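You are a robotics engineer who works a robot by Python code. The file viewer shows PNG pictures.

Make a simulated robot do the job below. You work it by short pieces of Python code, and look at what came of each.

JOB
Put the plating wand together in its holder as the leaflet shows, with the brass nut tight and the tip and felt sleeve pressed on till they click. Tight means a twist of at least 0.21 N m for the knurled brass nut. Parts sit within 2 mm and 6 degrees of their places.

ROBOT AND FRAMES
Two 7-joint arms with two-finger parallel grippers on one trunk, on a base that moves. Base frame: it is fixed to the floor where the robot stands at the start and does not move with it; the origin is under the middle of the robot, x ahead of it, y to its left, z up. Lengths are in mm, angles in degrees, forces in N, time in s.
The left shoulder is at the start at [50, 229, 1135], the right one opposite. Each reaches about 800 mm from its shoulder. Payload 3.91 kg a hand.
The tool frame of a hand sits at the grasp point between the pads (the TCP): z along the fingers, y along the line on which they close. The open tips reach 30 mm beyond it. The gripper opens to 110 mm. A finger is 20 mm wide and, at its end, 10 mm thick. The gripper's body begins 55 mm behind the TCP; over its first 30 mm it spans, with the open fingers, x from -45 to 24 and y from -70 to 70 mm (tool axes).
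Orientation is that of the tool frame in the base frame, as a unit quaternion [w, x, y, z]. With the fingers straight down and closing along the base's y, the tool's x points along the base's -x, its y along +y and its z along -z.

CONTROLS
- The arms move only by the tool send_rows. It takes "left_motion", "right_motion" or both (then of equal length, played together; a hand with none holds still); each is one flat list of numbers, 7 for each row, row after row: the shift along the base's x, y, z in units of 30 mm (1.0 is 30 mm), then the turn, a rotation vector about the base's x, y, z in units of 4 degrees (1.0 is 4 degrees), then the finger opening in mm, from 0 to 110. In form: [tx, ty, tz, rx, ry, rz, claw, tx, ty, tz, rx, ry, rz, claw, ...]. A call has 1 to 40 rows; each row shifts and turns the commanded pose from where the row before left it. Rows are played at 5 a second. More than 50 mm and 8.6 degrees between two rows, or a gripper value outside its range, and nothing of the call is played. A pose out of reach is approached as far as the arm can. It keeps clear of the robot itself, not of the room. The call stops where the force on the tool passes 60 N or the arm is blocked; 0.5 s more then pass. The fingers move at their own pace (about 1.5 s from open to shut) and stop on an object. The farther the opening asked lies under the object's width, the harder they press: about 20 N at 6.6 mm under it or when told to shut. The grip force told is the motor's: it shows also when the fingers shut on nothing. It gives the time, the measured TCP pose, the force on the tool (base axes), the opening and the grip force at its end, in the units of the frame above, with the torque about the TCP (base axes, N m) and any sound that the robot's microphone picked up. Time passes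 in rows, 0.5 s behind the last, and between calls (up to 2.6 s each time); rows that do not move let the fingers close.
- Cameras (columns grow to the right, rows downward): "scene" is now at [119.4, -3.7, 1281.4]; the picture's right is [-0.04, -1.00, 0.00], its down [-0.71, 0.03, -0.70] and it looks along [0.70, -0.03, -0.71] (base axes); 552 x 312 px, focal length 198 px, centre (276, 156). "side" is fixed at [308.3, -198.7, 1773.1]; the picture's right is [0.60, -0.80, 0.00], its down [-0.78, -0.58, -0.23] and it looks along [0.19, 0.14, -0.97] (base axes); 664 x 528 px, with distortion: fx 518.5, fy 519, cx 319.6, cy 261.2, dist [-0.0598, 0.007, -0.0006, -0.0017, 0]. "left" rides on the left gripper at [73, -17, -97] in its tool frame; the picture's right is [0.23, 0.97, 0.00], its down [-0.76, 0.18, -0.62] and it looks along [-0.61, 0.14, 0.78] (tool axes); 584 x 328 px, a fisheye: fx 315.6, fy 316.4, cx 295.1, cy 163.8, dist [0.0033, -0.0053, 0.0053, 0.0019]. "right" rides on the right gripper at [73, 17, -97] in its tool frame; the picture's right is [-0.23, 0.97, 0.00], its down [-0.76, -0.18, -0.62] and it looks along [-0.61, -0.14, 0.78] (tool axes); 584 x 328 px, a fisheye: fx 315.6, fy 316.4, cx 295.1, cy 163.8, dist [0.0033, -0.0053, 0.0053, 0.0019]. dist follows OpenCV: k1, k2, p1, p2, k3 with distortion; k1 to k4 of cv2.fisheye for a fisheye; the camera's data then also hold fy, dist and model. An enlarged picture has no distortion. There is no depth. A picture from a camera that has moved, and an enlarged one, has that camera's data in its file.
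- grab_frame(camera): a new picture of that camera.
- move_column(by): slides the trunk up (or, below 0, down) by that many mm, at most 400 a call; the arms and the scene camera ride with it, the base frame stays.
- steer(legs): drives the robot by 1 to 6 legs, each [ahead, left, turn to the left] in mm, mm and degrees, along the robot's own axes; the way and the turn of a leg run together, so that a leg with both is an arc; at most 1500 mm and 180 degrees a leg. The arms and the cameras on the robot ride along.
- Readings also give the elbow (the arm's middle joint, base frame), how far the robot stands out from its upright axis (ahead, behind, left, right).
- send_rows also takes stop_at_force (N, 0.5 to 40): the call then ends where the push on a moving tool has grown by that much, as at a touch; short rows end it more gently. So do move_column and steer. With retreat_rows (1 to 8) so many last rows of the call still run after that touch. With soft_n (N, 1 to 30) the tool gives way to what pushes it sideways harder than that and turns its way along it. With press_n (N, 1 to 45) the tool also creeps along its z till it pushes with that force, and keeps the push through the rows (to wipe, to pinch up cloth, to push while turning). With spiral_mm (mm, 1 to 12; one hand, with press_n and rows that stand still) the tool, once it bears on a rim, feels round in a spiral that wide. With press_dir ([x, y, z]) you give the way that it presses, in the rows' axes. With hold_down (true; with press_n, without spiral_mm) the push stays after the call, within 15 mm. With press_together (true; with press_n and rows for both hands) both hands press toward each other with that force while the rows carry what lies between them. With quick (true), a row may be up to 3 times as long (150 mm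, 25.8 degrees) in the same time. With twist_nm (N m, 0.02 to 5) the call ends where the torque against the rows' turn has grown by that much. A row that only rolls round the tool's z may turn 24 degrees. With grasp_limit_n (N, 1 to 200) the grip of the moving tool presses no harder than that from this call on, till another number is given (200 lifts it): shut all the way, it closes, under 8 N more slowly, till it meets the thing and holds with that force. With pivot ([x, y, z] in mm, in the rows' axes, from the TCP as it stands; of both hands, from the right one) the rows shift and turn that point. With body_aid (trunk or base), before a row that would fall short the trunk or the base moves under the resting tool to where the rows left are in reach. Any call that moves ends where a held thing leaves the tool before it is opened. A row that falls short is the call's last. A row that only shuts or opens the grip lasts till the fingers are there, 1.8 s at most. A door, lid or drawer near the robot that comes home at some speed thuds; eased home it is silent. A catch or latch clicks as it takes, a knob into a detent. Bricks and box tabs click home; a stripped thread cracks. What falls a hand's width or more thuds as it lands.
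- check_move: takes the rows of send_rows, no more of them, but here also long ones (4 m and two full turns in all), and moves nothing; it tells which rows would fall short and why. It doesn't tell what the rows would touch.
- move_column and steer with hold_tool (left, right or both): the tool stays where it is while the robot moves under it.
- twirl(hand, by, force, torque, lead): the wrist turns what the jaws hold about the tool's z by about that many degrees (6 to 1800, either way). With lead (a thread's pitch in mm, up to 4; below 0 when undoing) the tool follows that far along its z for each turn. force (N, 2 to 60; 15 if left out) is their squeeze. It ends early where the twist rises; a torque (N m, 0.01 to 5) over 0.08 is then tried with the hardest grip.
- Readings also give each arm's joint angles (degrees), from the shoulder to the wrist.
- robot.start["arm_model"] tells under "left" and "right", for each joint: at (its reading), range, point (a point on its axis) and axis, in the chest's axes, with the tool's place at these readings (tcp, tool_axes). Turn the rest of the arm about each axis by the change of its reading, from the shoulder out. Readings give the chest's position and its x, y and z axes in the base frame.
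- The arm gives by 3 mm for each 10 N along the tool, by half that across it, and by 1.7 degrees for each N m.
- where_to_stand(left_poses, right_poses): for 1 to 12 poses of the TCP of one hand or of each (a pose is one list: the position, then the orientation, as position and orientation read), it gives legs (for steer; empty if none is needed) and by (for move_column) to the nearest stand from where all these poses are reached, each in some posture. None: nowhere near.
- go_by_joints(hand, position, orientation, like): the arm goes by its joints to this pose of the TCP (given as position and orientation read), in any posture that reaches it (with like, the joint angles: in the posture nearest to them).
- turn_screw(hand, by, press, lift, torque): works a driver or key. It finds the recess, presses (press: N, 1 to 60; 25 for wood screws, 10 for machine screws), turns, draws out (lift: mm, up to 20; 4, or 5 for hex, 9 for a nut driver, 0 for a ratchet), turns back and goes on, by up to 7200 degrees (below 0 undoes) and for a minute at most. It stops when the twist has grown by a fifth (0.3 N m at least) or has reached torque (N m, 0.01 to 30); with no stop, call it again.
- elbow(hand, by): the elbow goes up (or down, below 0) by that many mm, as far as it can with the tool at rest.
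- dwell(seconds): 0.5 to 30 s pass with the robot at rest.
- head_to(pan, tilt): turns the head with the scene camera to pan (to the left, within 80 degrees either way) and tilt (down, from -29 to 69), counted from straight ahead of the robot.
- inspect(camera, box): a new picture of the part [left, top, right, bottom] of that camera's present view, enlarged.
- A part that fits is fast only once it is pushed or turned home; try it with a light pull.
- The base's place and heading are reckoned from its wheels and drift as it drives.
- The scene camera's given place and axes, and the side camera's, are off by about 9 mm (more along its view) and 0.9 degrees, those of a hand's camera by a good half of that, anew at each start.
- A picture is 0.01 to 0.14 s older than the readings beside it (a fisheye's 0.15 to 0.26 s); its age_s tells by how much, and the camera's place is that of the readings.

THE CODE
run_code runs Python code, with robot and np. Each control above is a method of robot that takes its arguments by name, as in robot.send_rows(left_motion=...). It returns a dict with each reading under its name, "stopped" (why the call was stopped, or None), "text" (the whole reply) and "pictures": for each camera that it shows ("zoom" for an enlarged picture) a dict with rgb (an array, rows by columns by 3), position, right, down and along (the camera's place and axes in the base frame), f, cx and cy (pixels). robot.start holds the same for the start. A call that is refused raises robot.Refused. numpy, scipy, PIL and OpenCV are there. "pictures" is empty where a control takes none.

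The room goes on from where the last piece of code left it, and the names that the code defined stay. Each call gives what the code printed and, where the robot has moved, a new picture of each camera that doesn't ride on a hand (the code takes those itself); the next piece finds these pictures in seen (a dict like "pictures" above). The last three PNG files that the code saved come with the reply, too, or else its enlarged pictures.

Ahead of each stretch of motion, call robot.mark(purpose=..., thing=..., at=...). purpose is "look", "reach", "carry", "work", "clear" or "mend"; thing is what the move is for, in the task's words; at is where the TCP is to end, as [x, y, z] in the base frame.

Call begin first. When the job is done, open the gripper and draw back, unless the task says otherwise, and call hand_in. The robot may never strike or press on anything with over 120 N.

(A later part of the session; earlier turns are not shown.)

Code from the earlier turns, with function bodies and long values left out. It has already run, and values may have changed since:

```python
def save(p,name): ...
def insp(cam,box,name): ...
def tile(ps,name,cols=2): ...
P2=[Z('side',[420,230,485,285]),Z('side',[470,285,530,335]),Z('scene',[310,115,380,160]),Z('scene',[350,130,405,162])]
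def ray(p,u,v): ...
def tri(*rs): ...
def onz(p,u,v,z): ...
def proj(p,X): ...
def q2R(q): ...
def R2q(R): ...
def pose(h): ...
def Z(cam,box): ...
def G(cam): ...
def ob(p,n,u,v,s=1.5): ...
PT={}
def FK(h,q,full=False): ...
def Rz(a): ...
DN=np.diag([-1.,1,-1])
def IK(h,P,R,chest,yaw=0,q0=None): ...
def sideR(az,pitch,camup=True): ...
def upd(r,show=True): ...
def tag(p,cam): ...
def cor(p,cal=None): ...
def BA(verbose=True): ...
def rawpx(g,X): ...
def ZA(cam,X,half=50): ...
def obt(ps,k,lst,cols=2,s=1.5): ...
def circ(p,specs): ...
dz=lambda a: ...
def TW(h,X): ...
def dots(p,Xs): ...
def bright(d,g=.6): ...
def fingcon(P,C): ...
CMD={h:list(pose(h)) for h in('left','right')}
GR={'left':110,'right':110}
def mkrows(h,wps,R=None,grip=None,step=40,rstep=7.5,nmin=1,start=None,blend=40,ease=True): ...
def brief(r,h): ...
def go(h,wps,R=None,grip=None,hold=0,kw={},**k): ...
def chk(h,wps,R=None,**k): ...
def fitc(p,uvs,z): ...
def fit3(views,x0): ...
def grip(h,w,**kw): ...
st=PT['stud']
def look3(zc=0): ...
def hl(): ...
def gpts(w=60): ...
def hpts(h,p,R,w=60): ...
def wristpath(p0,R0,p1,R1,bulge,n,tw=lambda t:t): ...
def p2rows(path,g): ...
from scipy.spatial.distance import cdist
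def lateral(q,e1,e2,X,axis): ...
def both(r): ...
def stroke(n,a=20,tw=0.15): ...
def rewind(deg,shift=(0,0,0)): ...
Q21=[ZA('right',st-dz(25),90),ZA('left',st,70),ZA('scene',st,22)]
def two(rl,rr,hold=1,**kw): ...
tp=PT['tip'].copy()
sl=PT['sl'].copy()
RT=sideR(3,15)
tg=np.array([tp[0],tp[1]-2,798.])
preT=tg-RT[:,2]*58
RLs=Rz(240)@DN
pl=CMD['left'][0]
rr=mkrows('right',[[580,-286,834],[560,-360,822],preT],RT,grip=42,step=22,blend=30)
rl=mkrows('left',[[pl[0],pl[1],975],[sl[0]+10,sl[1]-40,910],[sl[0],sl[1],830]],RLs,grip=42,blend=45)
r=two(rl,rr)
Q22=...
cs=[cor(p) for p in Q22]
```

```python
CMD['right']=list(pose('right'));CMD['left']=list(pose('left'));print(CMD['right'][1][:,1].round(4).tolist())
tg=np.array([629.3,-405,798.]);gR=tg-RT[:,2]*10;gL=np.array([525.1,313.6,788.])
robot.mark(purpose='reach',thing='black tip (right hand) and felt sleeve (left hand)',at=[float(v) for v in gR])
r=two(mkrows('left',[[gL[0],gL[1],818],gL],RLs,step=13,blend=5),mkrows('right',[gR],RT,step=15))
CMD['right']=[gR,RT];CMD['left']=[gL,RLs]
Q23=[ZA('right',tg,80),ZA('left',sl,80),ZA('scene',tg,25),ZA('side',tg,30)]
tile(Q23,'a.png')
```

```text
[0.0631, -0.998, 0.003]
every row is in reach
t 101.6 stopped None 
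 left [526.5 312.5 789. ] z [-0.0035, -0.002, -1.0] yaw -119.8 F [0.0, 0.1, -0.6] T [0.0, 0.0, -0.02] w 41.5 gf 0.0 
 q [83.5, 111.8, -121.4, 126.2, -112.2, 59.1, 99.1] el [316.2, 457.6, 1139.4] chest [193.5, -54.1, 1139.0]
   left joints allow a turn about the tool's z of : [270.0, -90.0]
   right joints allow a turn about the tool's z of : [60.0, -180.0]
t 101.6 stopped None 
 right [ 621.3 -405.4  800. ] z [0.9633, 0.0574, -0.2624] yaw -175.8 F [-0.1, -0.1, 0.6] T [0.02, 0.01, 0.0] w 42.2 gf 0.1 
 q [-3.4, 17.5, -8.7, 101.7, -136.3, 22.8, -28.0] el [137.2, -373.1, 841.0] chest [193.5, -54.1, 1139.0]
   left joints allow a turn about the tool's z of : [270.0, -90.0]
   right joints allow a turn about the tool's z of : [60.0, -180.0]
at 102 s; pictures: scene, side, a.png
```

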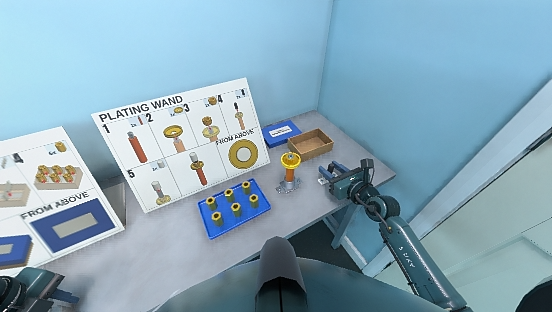

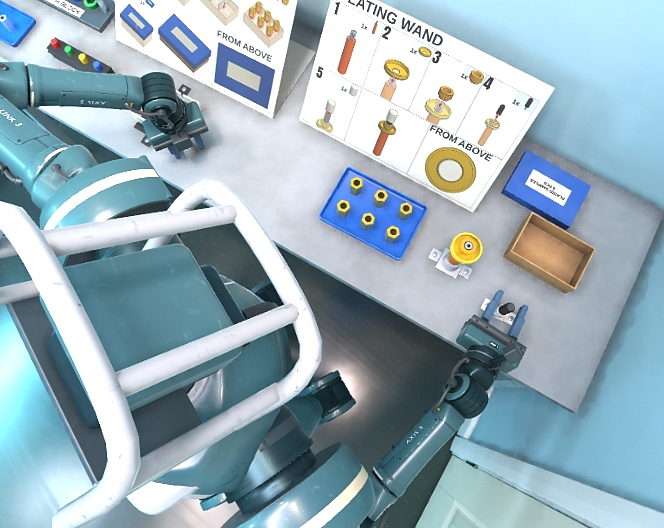

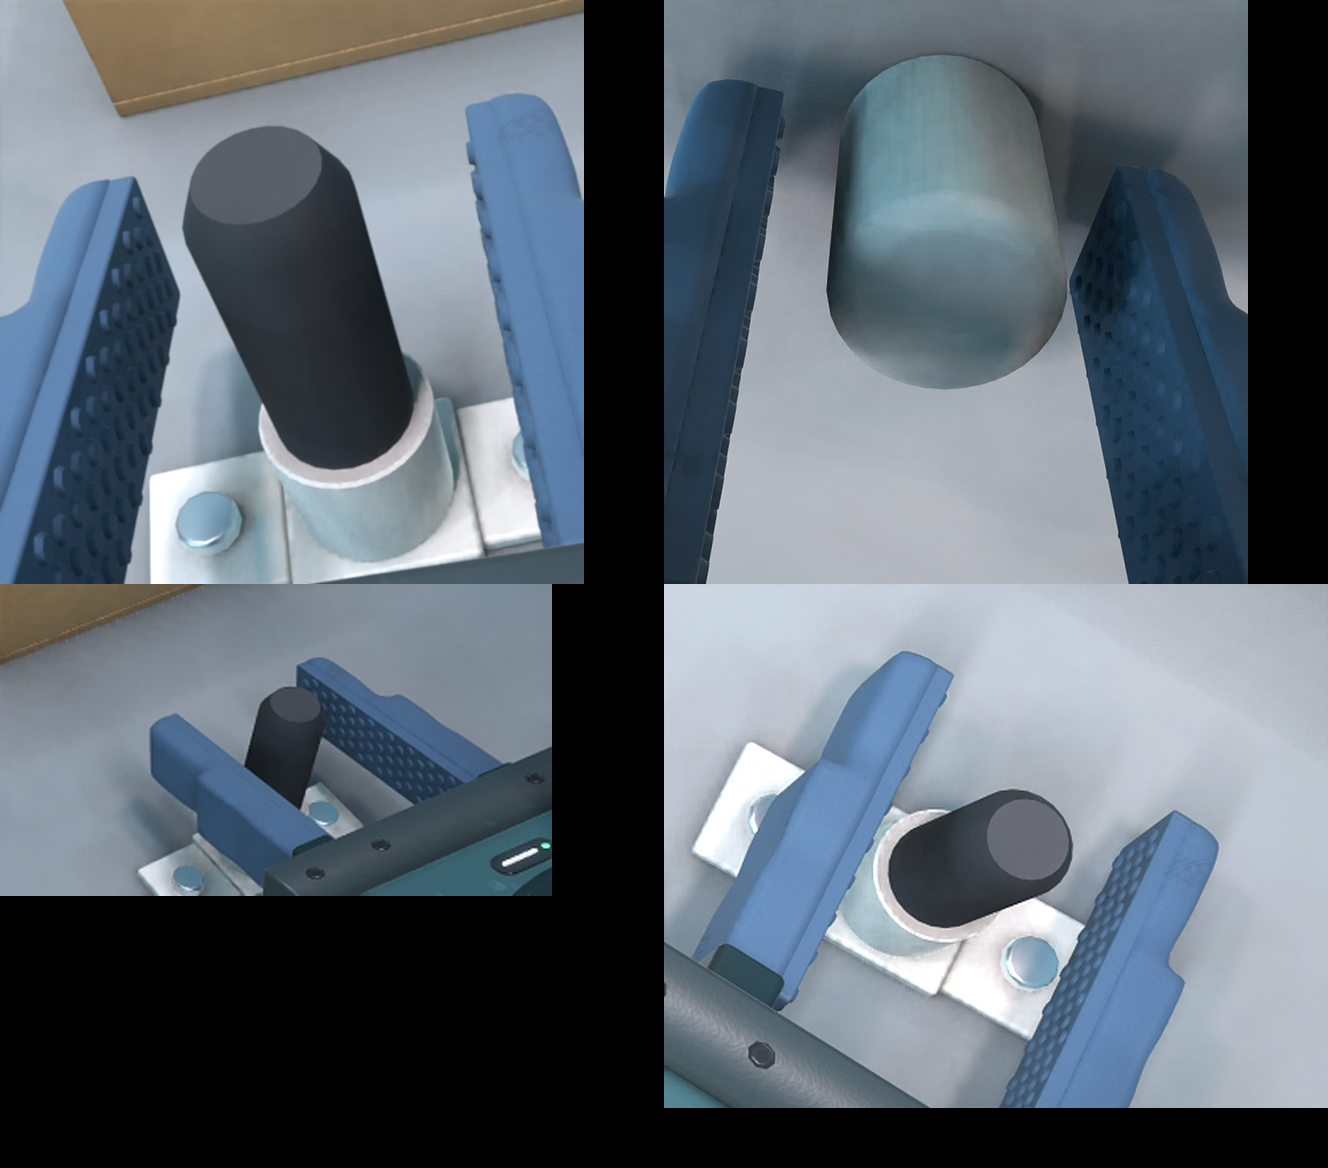

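```python
cs=[cor(p) for p in Q23];pr,Rr=pose('right');pl,Rl=pose('left')
X=onz(cs[0],255.5,175,tp[2]);o=Rr.T@(X-pr);print('tip in tool',o,X)
c,e=fitc(Q23[1],[(u-664,v) for u,v in[(827,290),(838,335),(880,374),(945,389),(1010,371),(1052,332),(1067,285)]],sl[2]-2);print(c,e,c[:2]-pl[:2])
dR=Rr[:,1]*np.clip(o[1],-2,2) if abs(o[1])>.6 else np.zeros(3)
r=two([0,0,0,0,0,0,0],[*map(float,dR/30),0,0,0,0],hold=3);CMD['right'][0]=CMD['right'][0]+dR
Q24=[ZA('right',tg,80),ZA('left',sl,80),ZA('scene',tg,25),ZA('side',tg,30)]
tile(Q24,'a.png')
```

```text
tip in tool [20.83  1.01  2.59] [ 629.31 -405.86  819.43]
[524.81 312.15  27.17] 0.19 [-1.69 -0.35]
every row is in reach
t 102.5 stopped None 
 left [526.5 312.7 789. ] z [-0.0035, -0.002, -1.0] yaw -119.8 F [0.3, 0.0, 0.7] T [0.01, -0.03, 0.01] w 26.1 gf 20.4 
 q [83.5, 111.8, -121.4, 126.2, -112.2, 59.1, 99.1] el [316.2, 457.6, 1139.4] chest [193.5, -53.8, 1139.0]
   left_mean force : [-0.09, 0.17, -0.09]
   right_mean force : [-0.02, 1.37, 0.07]
   left joints allow a turn about the tool's z of : [270.0, -90.0]
   right joints allow a turn about the tool's z of : [60.0, -180.0]
t 102.5 stopped None 
 right [ 620.8 -405.7  800.4] z [0.9641, 0.0566, -0.2596] yaw -176.8 F [0.4, 2.0, 0.4] T [0.04, 0.03, 0.04] w 18.1 gf 20.3 
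 q [-3.4, 17.7, -8.7, 101.8, -136.0, 22.8, -27.9] el [137.4, -372.2, 843.0] chest [193.5, -53.8, 1139.0]
   left_mean force : [-0.09, 0.17, -0.09]
   right_mean force : [-0.02, 1.37, 0.07]
   left joints allow a turn about the tool's z of : [270.0, -90.0]
   right joints allow a turn about the tool's z of : [60.0, -180.0]
at 103 s; pictures: scene, side, a.png
```

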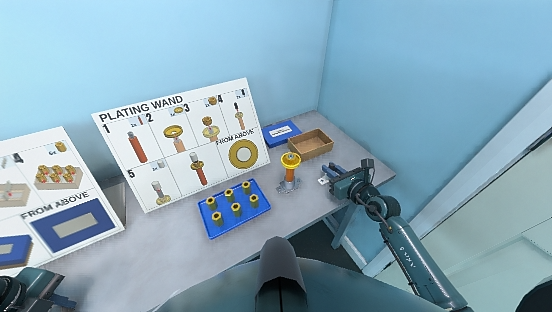

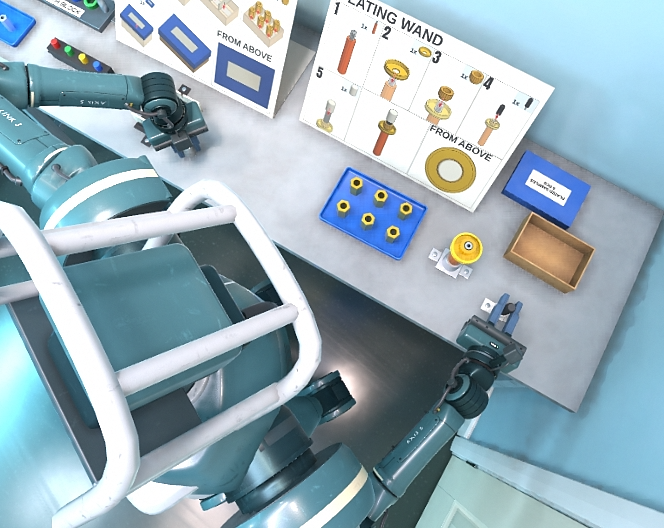

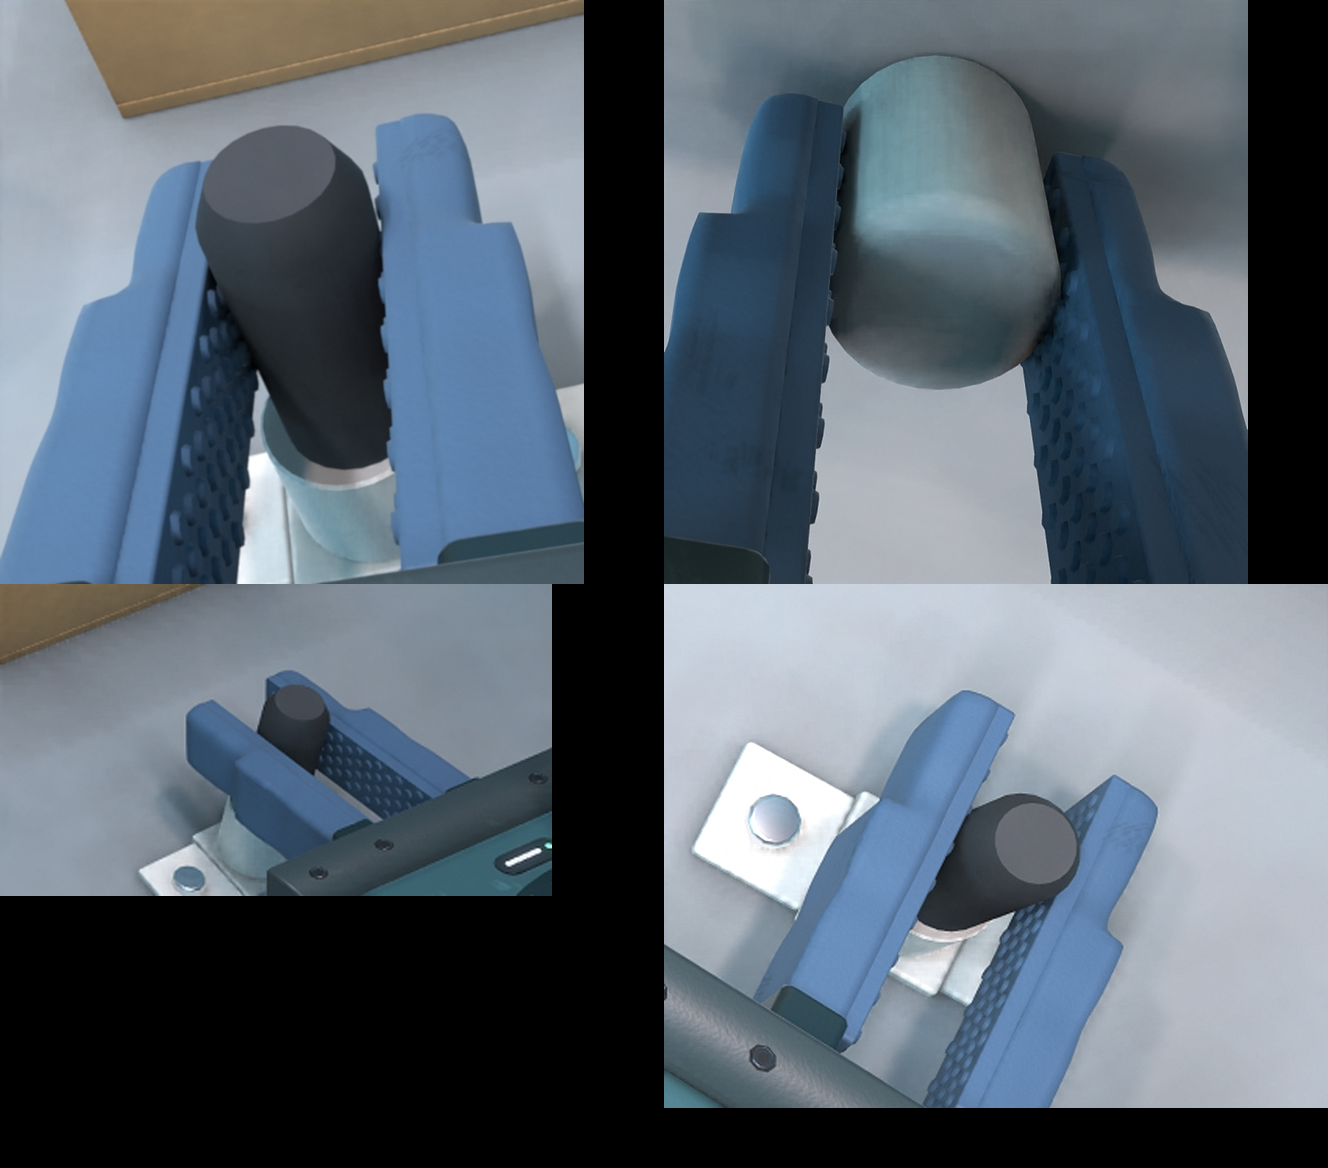

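```python
R2=sideR(18,15);p0=CMD['right'][0];pl=CMD['left'][0]
tipoff=np.array([629.2,-405.7])-pose('right')[0][:2];print(tipoff)
e=np.array([652.3,-271.5,952.])-Rz(15)@np.array([*tipoff,0])
robot.mark(purpose='carry',thing='black tip into the stud',at=[float(e[0]),float(e[1]),918])
rr=mkrows('right',[p0+dz(36)],step=12,ease=False)+mkrows('right',[p0+dz(165),e+dz(8),e],R2,start=[p0+dz(36),RT],step=24,blend=50)
RLw=Rz(190)@DN;wL=np.array([622,-145,985.])
rl=mkrows('left',[pl+dz(120),wL],RLw,blend=70,nmin=len(rr)//7)
print('clear',cdist(hpts('left',wL,RLw,27),hpts('right',e,R2,18)).min())
r=two(rl,rr,hold=2);CMD['right']=[e,R2];CMD['left']=[wL,RLw]
c=st+dz(20)
Q25=[ZA('right',c+dz(15),80),ZA('left',c+dz(15),70),ZA('scene',c+dz(15),30),ZA('side',c+dz(15),30)]
tile(Q25,'a.png')
```

```text
[8.4 0. ]
clear 51.96437691685288
every row is in reach
t 107.1 stopped None 
 left [ 620.6 -145.4  984.6] z [-0.0042, 0.0016, -1.0] yaw -170.1 F [-0.3, 0.3, -0.2] T [-0.01, -0.03, -0.01] w 26.1 gf 20.4 
 q [94.6, 23.8, -88.7, 99.2, -85.1, 92.5, 104.4] el [623.2, 155.3, 1160.7] chest [194.2, -53.1, 1136.8]
   left_mean force : [0.41, -0.15, 0.43]
   right_mean force : [-0.14, -0.16, -0.13]
   left joints allow a turn about the tool's z of : [270.0, -70.0]
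   right joints allow a turn about the tool's z of : [30.0, -200.0]
t 107.1 stopped None 
 right [ 645.6 -273.5  952.2] z [0.9184, 0.3007, -0.257] yaw -161.8 F [0.3, 0.3, -0.8] T [-0.02, 0.0, 0.01] w 18.0 gf 20.4 
 q [9.6, 9.8, -17.5, 120.9, -150.0, 52.5, -12.2] el [217.6, -352.2, 837.7] chest [194.2, -53.1, 1136.8]
   left_mean force : [0.41, -0.15, 0.43]
   right_mean force : [-0.14, -0.16, -0.13]
   left joints allow a turn about the tool's z of : [270.0, -70.0]
   right joints allow a turn about the tool's z of : [30.0, -200.0]
at 107 s; pictures: scene, side, a.png
```

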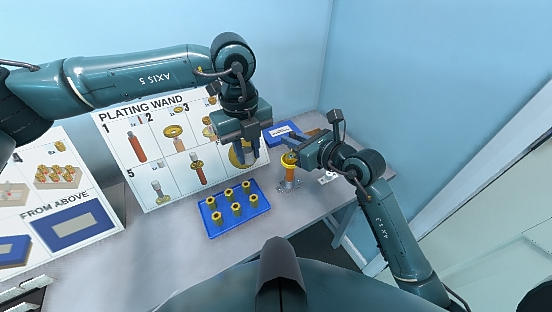

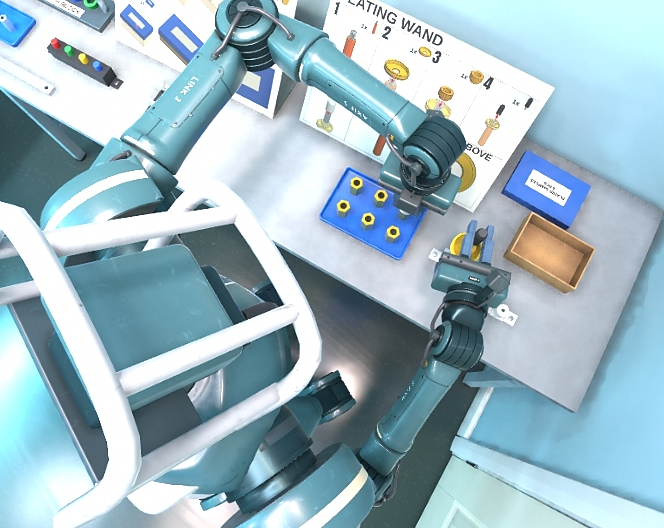

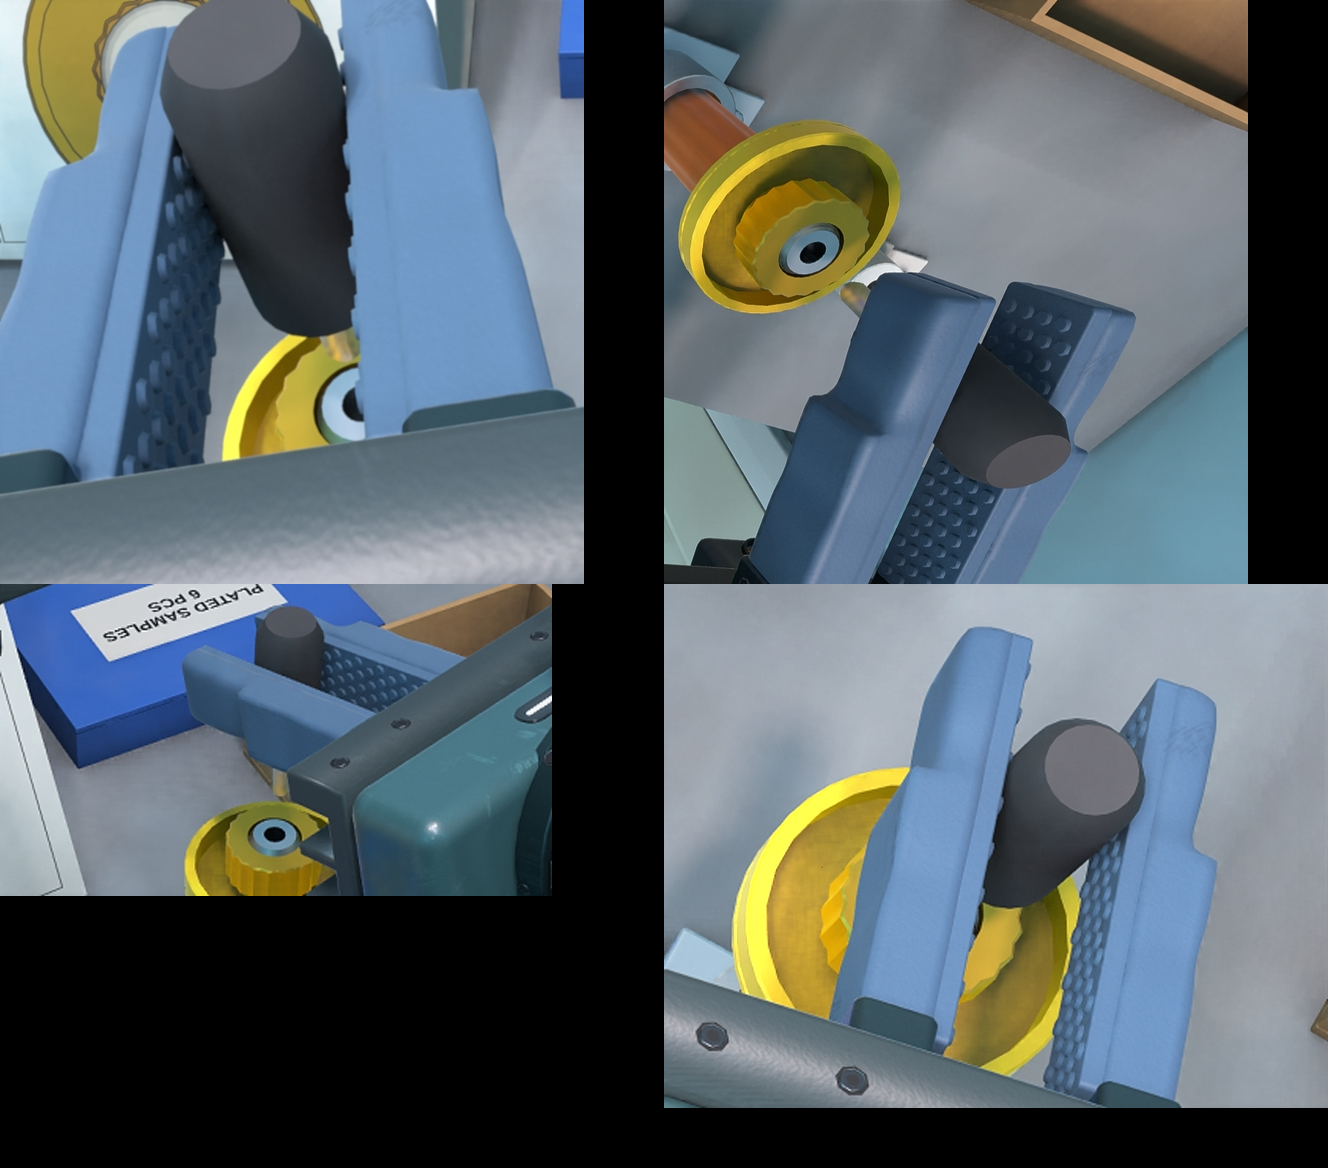

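```python
c=st+dz(10)
Q26=[ZA('right',c,25),ZA('left',c,20),ZA('scene',c,10)]
tile(Q26,'a.png')
```

```text
at 107 s; pictures: a.png
```

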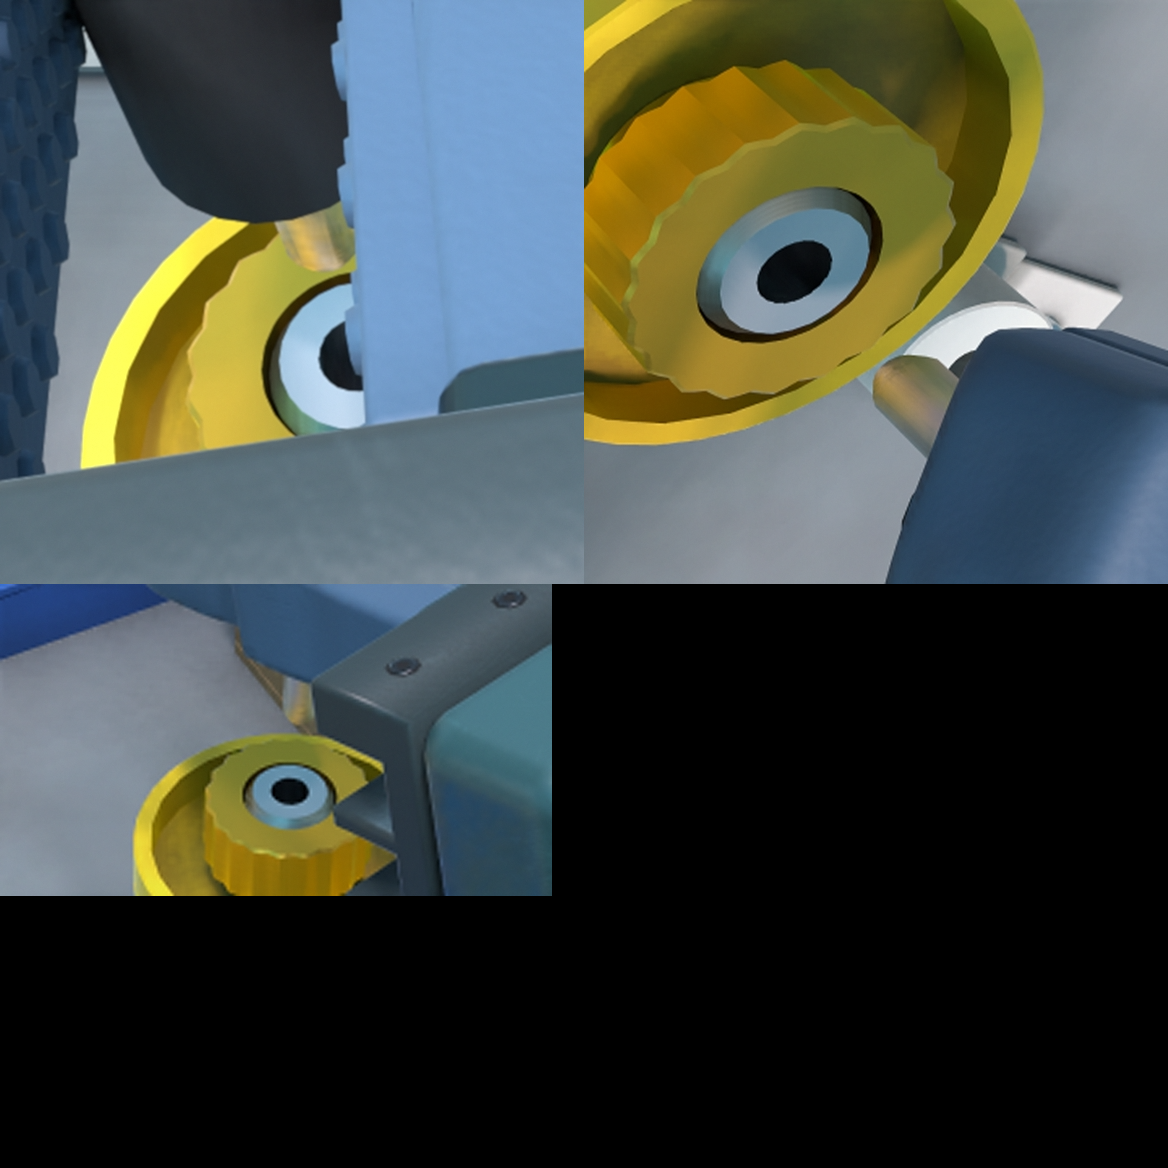

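```python
H=st.copy()
def shift_for(p,u,v,H):
    o,d=ray(cor(p),u,v);return H-(o+d*((H-o)@d))
sh=[shift_for(Q26[0],357,355,H),shift_for(Q26[1],794.5-584,271,H),shift_for(Q26[2],290,791.5-584,H)];print(sh)
def sray(p,u,v,s): o,d=ray(cor(p),u,v);return o+s,d
pin,e1=tri(sray(Q26[0],319,233,sh[0]),sray(Q26[1],913-584,386,sh[1]),sray(Q26[2],301,711-584,sh[2]))
top,e2=tri(sray(Q25[0],234,39,sh[0]),sray(Q25[1],1028.5-664,461.5,sh[1]),sray(Q25[2],291,622.5-584,sh[2]))
print('pin',pin,e1,pin-H,'top',top,e2,top-H,'side top',onz(cor(Q25[3]),1092-664,770-584,top[2]))
def shp(p,s): q=dict(p);q['position']=p['position']+s;return q
tile([circ(shp(p,s),[(H,6.4),(H,12.6),(pin,6)]) for p,s in zip(Q26,sh)],'a.png')
```

```text
[array([-0.57,  2.81,  0.55]), array([ 2.32, -0.19, -0.33]), array([1.09, 0.09, 0.92])]
pin [ 651.4 -270.6  910.6] [0.4, 0.1, 0.5] [-0.31 -0.87 20.02] top [ 651.9 -270.9  972.3] [0.8, 0.5, 0.6] [ 0.19 -1.17 81.72] side top [ 651.3 -270.9  972.3]
at 107 s; pictures: a.png
```

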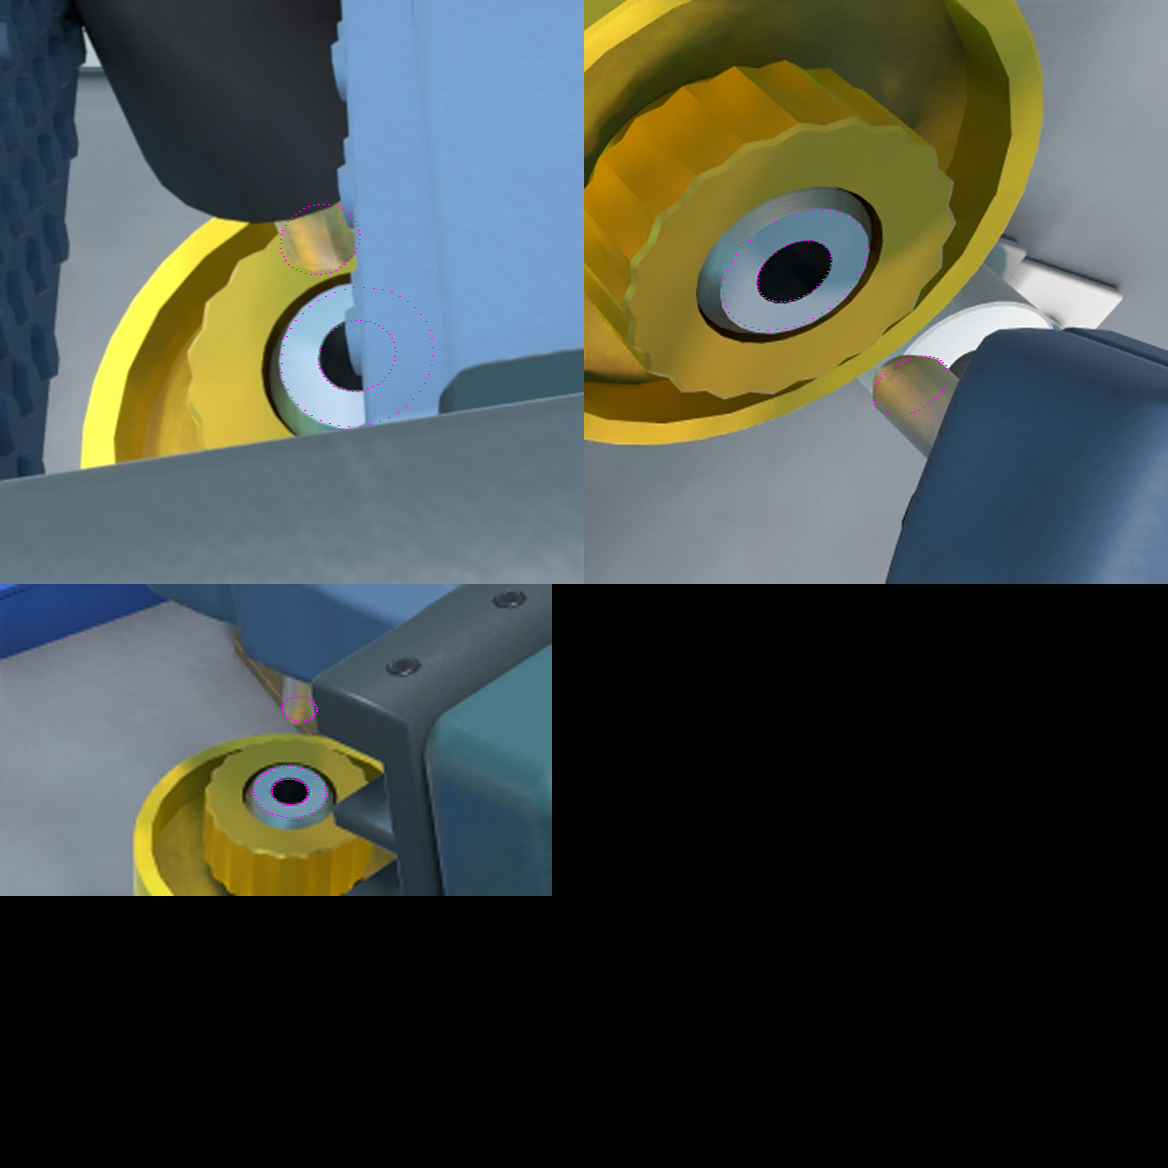

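```python
r=go('right',[CMD['right'][0]+[.3,.9,-16.5]],step=7,hold=1)
def look4(): 
    c=st+dz(4);return [ZA('right',c,25),ZA('left',c,20),ZA('scene',c,10),ZA('side',st+dz(65),20)]
Q27=look4()
pe=H+dz(3.5)
tile([circ(shp(p,s),[(H,6.4),(H,12.6),(pe,6),(pe+dz(61.7),14)]) for p,s in zip(Q27,sh+[np.zeros(3)])],'a.png')
```

```text
t 108.2 stopped None 
 right [ 645.1 -272.9  934.8] z [0.918, 0.3008, -0.2585] yaw -161.9 F [-0.3, 1.0, 0.5] T [0.01, -0.02, 0.0] w 18.0 gf 20.7 
 q [8.1, 10.1, -18.0, 119.2, -149.8, 49.4, -13.7] el [210.2, -352.3, 835.3] chest [194.2, -53.1, 1136.8]
   right joints allow a turn about the tool's z of : [30.0, -200.0]
at 108 s; pictures: scene, side, a.png
```

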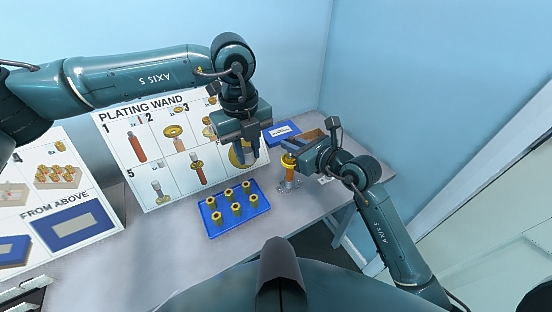

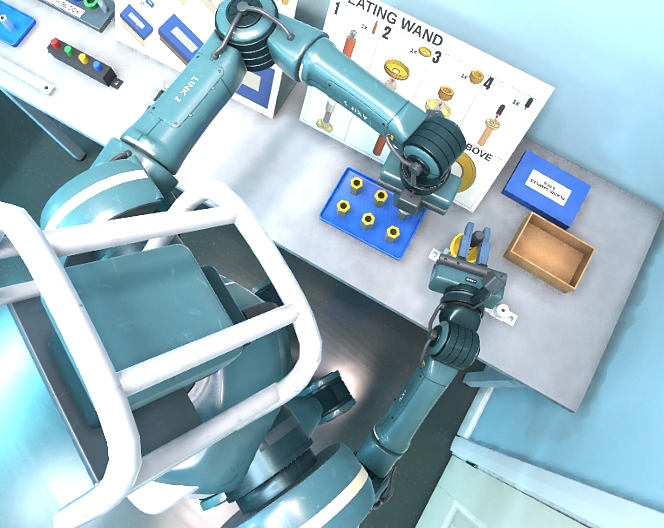

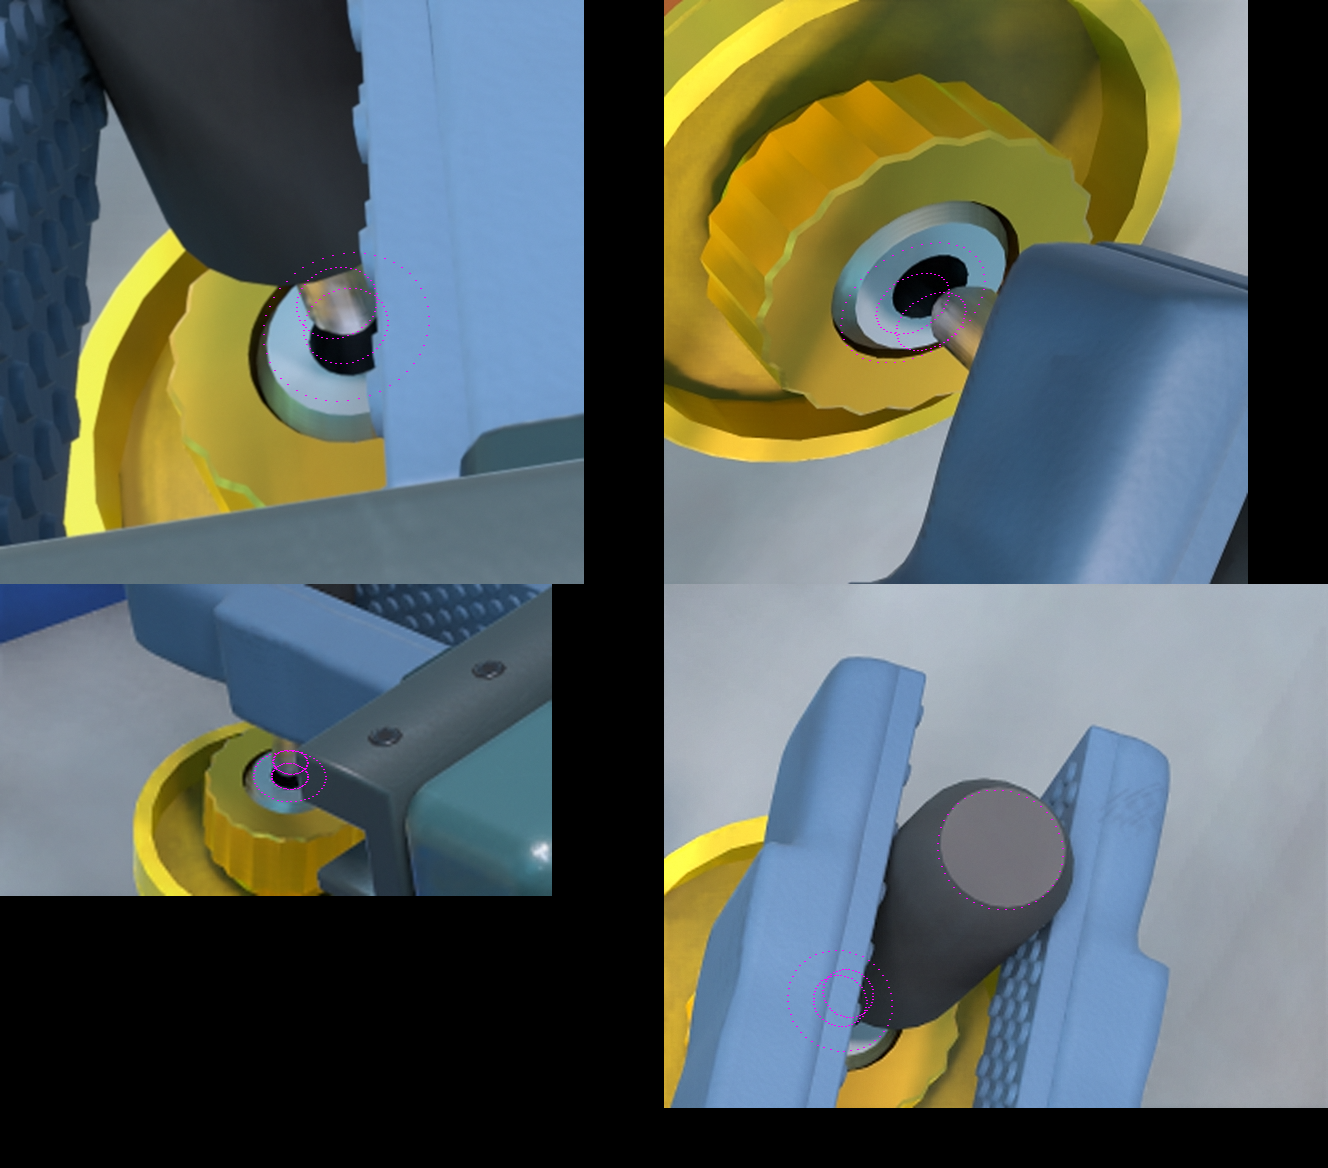

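```python
sh=[shift_for(Q27[0],350,338,H),shift_for(Q27[1],930-664,286,H),shift_for(Q27[2],290,777-584,H)]
pin,e1=tri(sray(Q27[0],343,299,sh[0]),sray(Q27[1],969-664,317,sh[1]),sray(Q27[2],289,760-584,sh[2]));print(pin-H,e1)
tile([circ(shp(p,s),[(H,6.4),(H,12.6),(pin,6)]) for p,s in zip(Q27,sh)],'a.png')
```

```text
[ 0.09 -0.27  5.22] [0.3, 0.8, 1.0]
at 108 s; pictures: a.png
```

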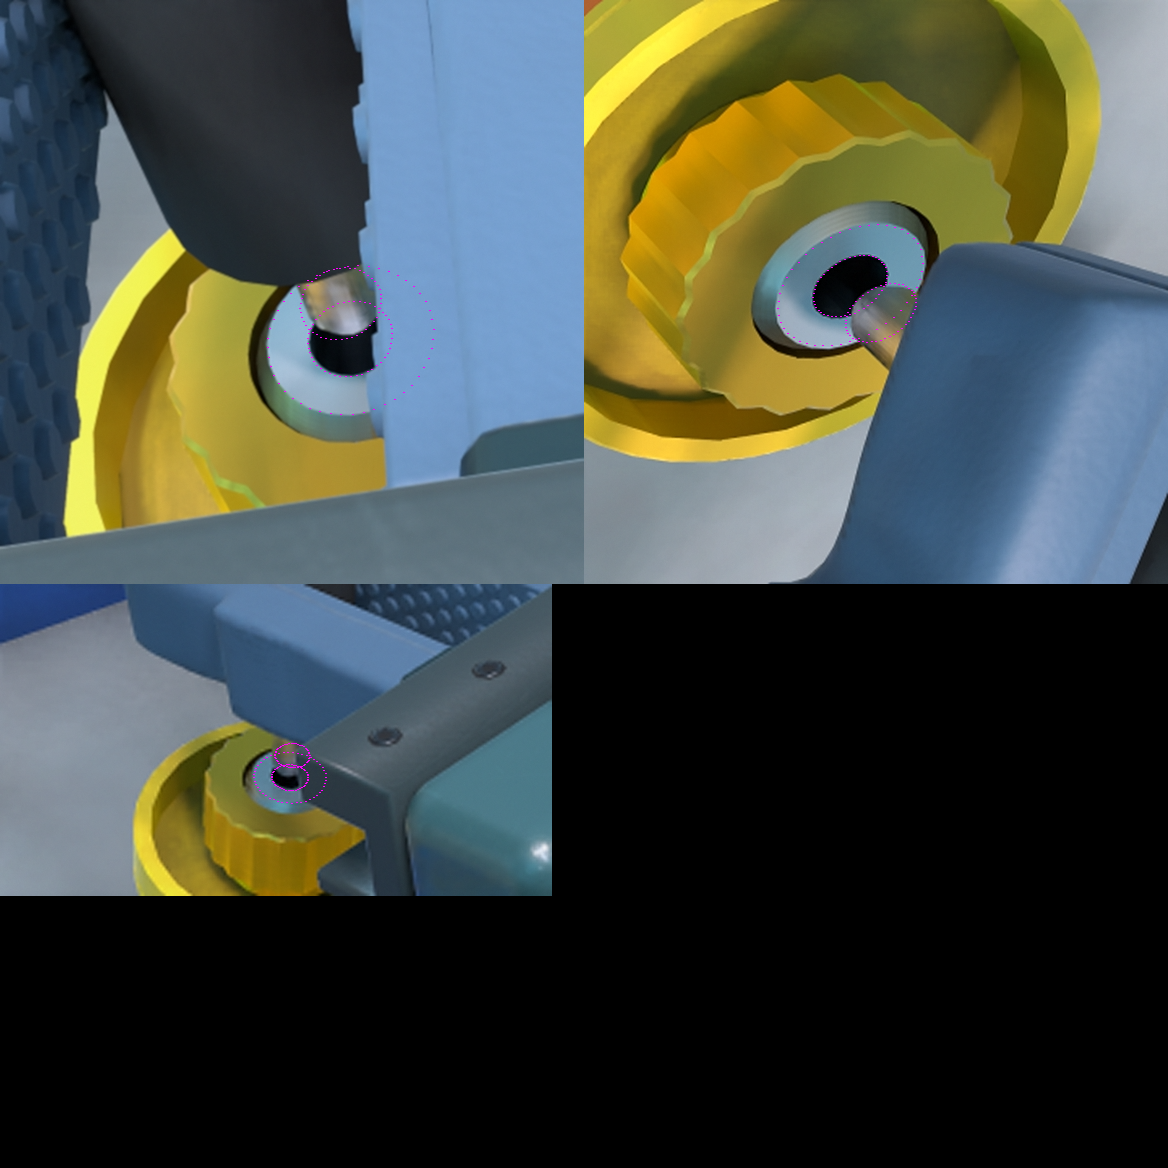

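```python
p0=CMD['right'][0]
r=go('right',[p0+[0,.2,-24]],step=2,ease=False,kw=dict(stop_at_force=4))
Q28=look4();tile(Q28,'a.png')
```

```text
t 110.2 stopped stopped in row 7 (right hand): the force on the tool changed by as much as was asked; the commanded pose now lies on the row's line, as far along as the tool got 
 right [ 643.8 -272.4  926.3] z [0.918, 0.3008, -0.2585] yaw -161.9 F [0.9, -0.1, -0.9] T [-0.02, 0.0, 0.01] w 18.0 gf 19.9 
 q [7.2, 10.4, -18.2, 118.4, -149.4, 47.8, -14.5] el [204.1, -353.8, 836.9] chest [194.1, -53.1, 1136.7]
   right joints allow a turn about the tool's z of : [30.0, -200.0]
   stopped in row 7 (right hand) : the force on the tool changed by as much as was asked; the commanded pose now lies on the row's line, as far along as the tool got
at 110 s; pictures: scene, side, a.png
```

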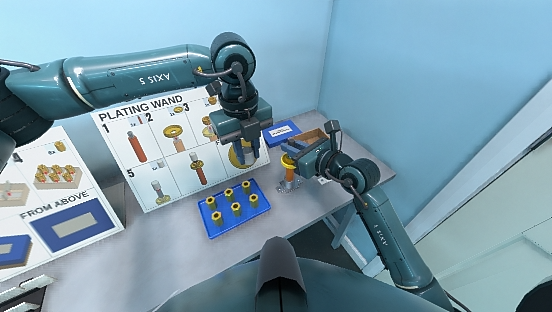

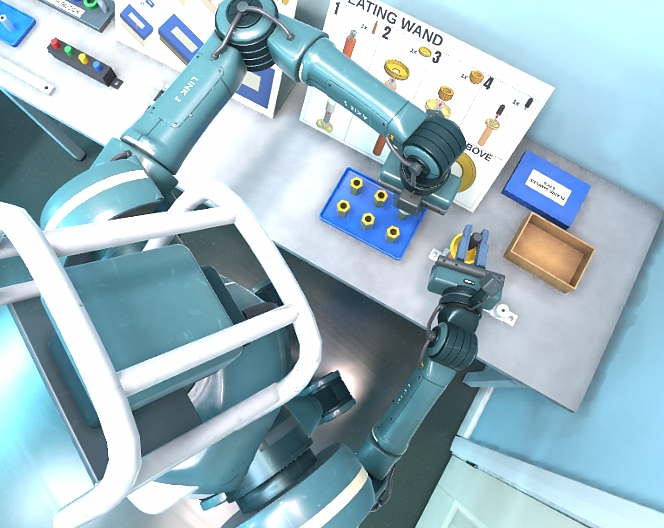

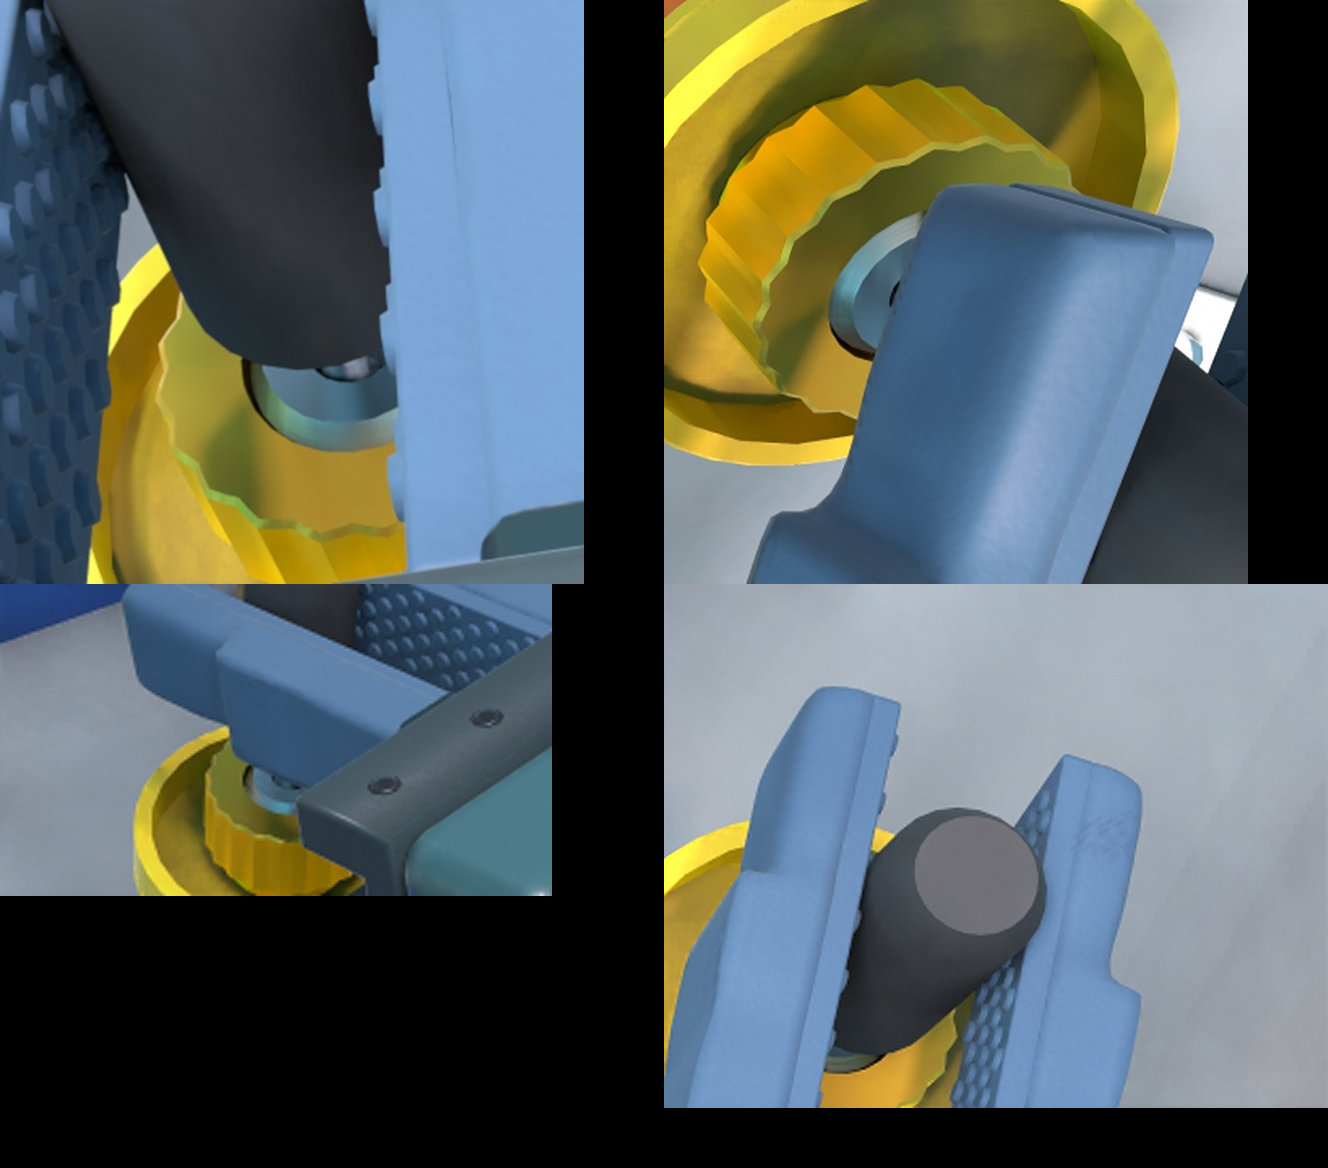

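```python
p0=CMD['right'][0]
robot.mark(purpose='work',thing='black tip, pressed till it clicks',at=[float(p0[0]),float(p0[1]),914])
r=go('right',[p0+[0,0,-17]],step=1,ease=False,kw=dict(stop_at_force=25))
print([l for l in r['text'].split('\n') if 'sound' in l.lower() or 'click' in l.lower() or 'hear' in l.lower()])
Q29=look4();Q29[1]=ZA('left',st+dz(15),55);tile(Q29,'a.png')
```

```text
t 114.1 stopped None 
 right [ 644.6 -270.9  918.5] z [0.9229, 0.303, -0.2376] yaw -161.4 F [-1.3, -0.2, 14.7] T [0.02, -0.07, -0.02] w 18.0 gf 20.0 
 q [6.1, 10.8, -18.6, 117.2, -148.6, 44.5, -15.9] el [197.5, -350.8, 838.5] chest [191.8, -53.3, 1136.3]
   right joints allow a turn about the tool's z of : [30.0, -190.0]
[]
at 114 s; pictures: scene, side, a.png
```

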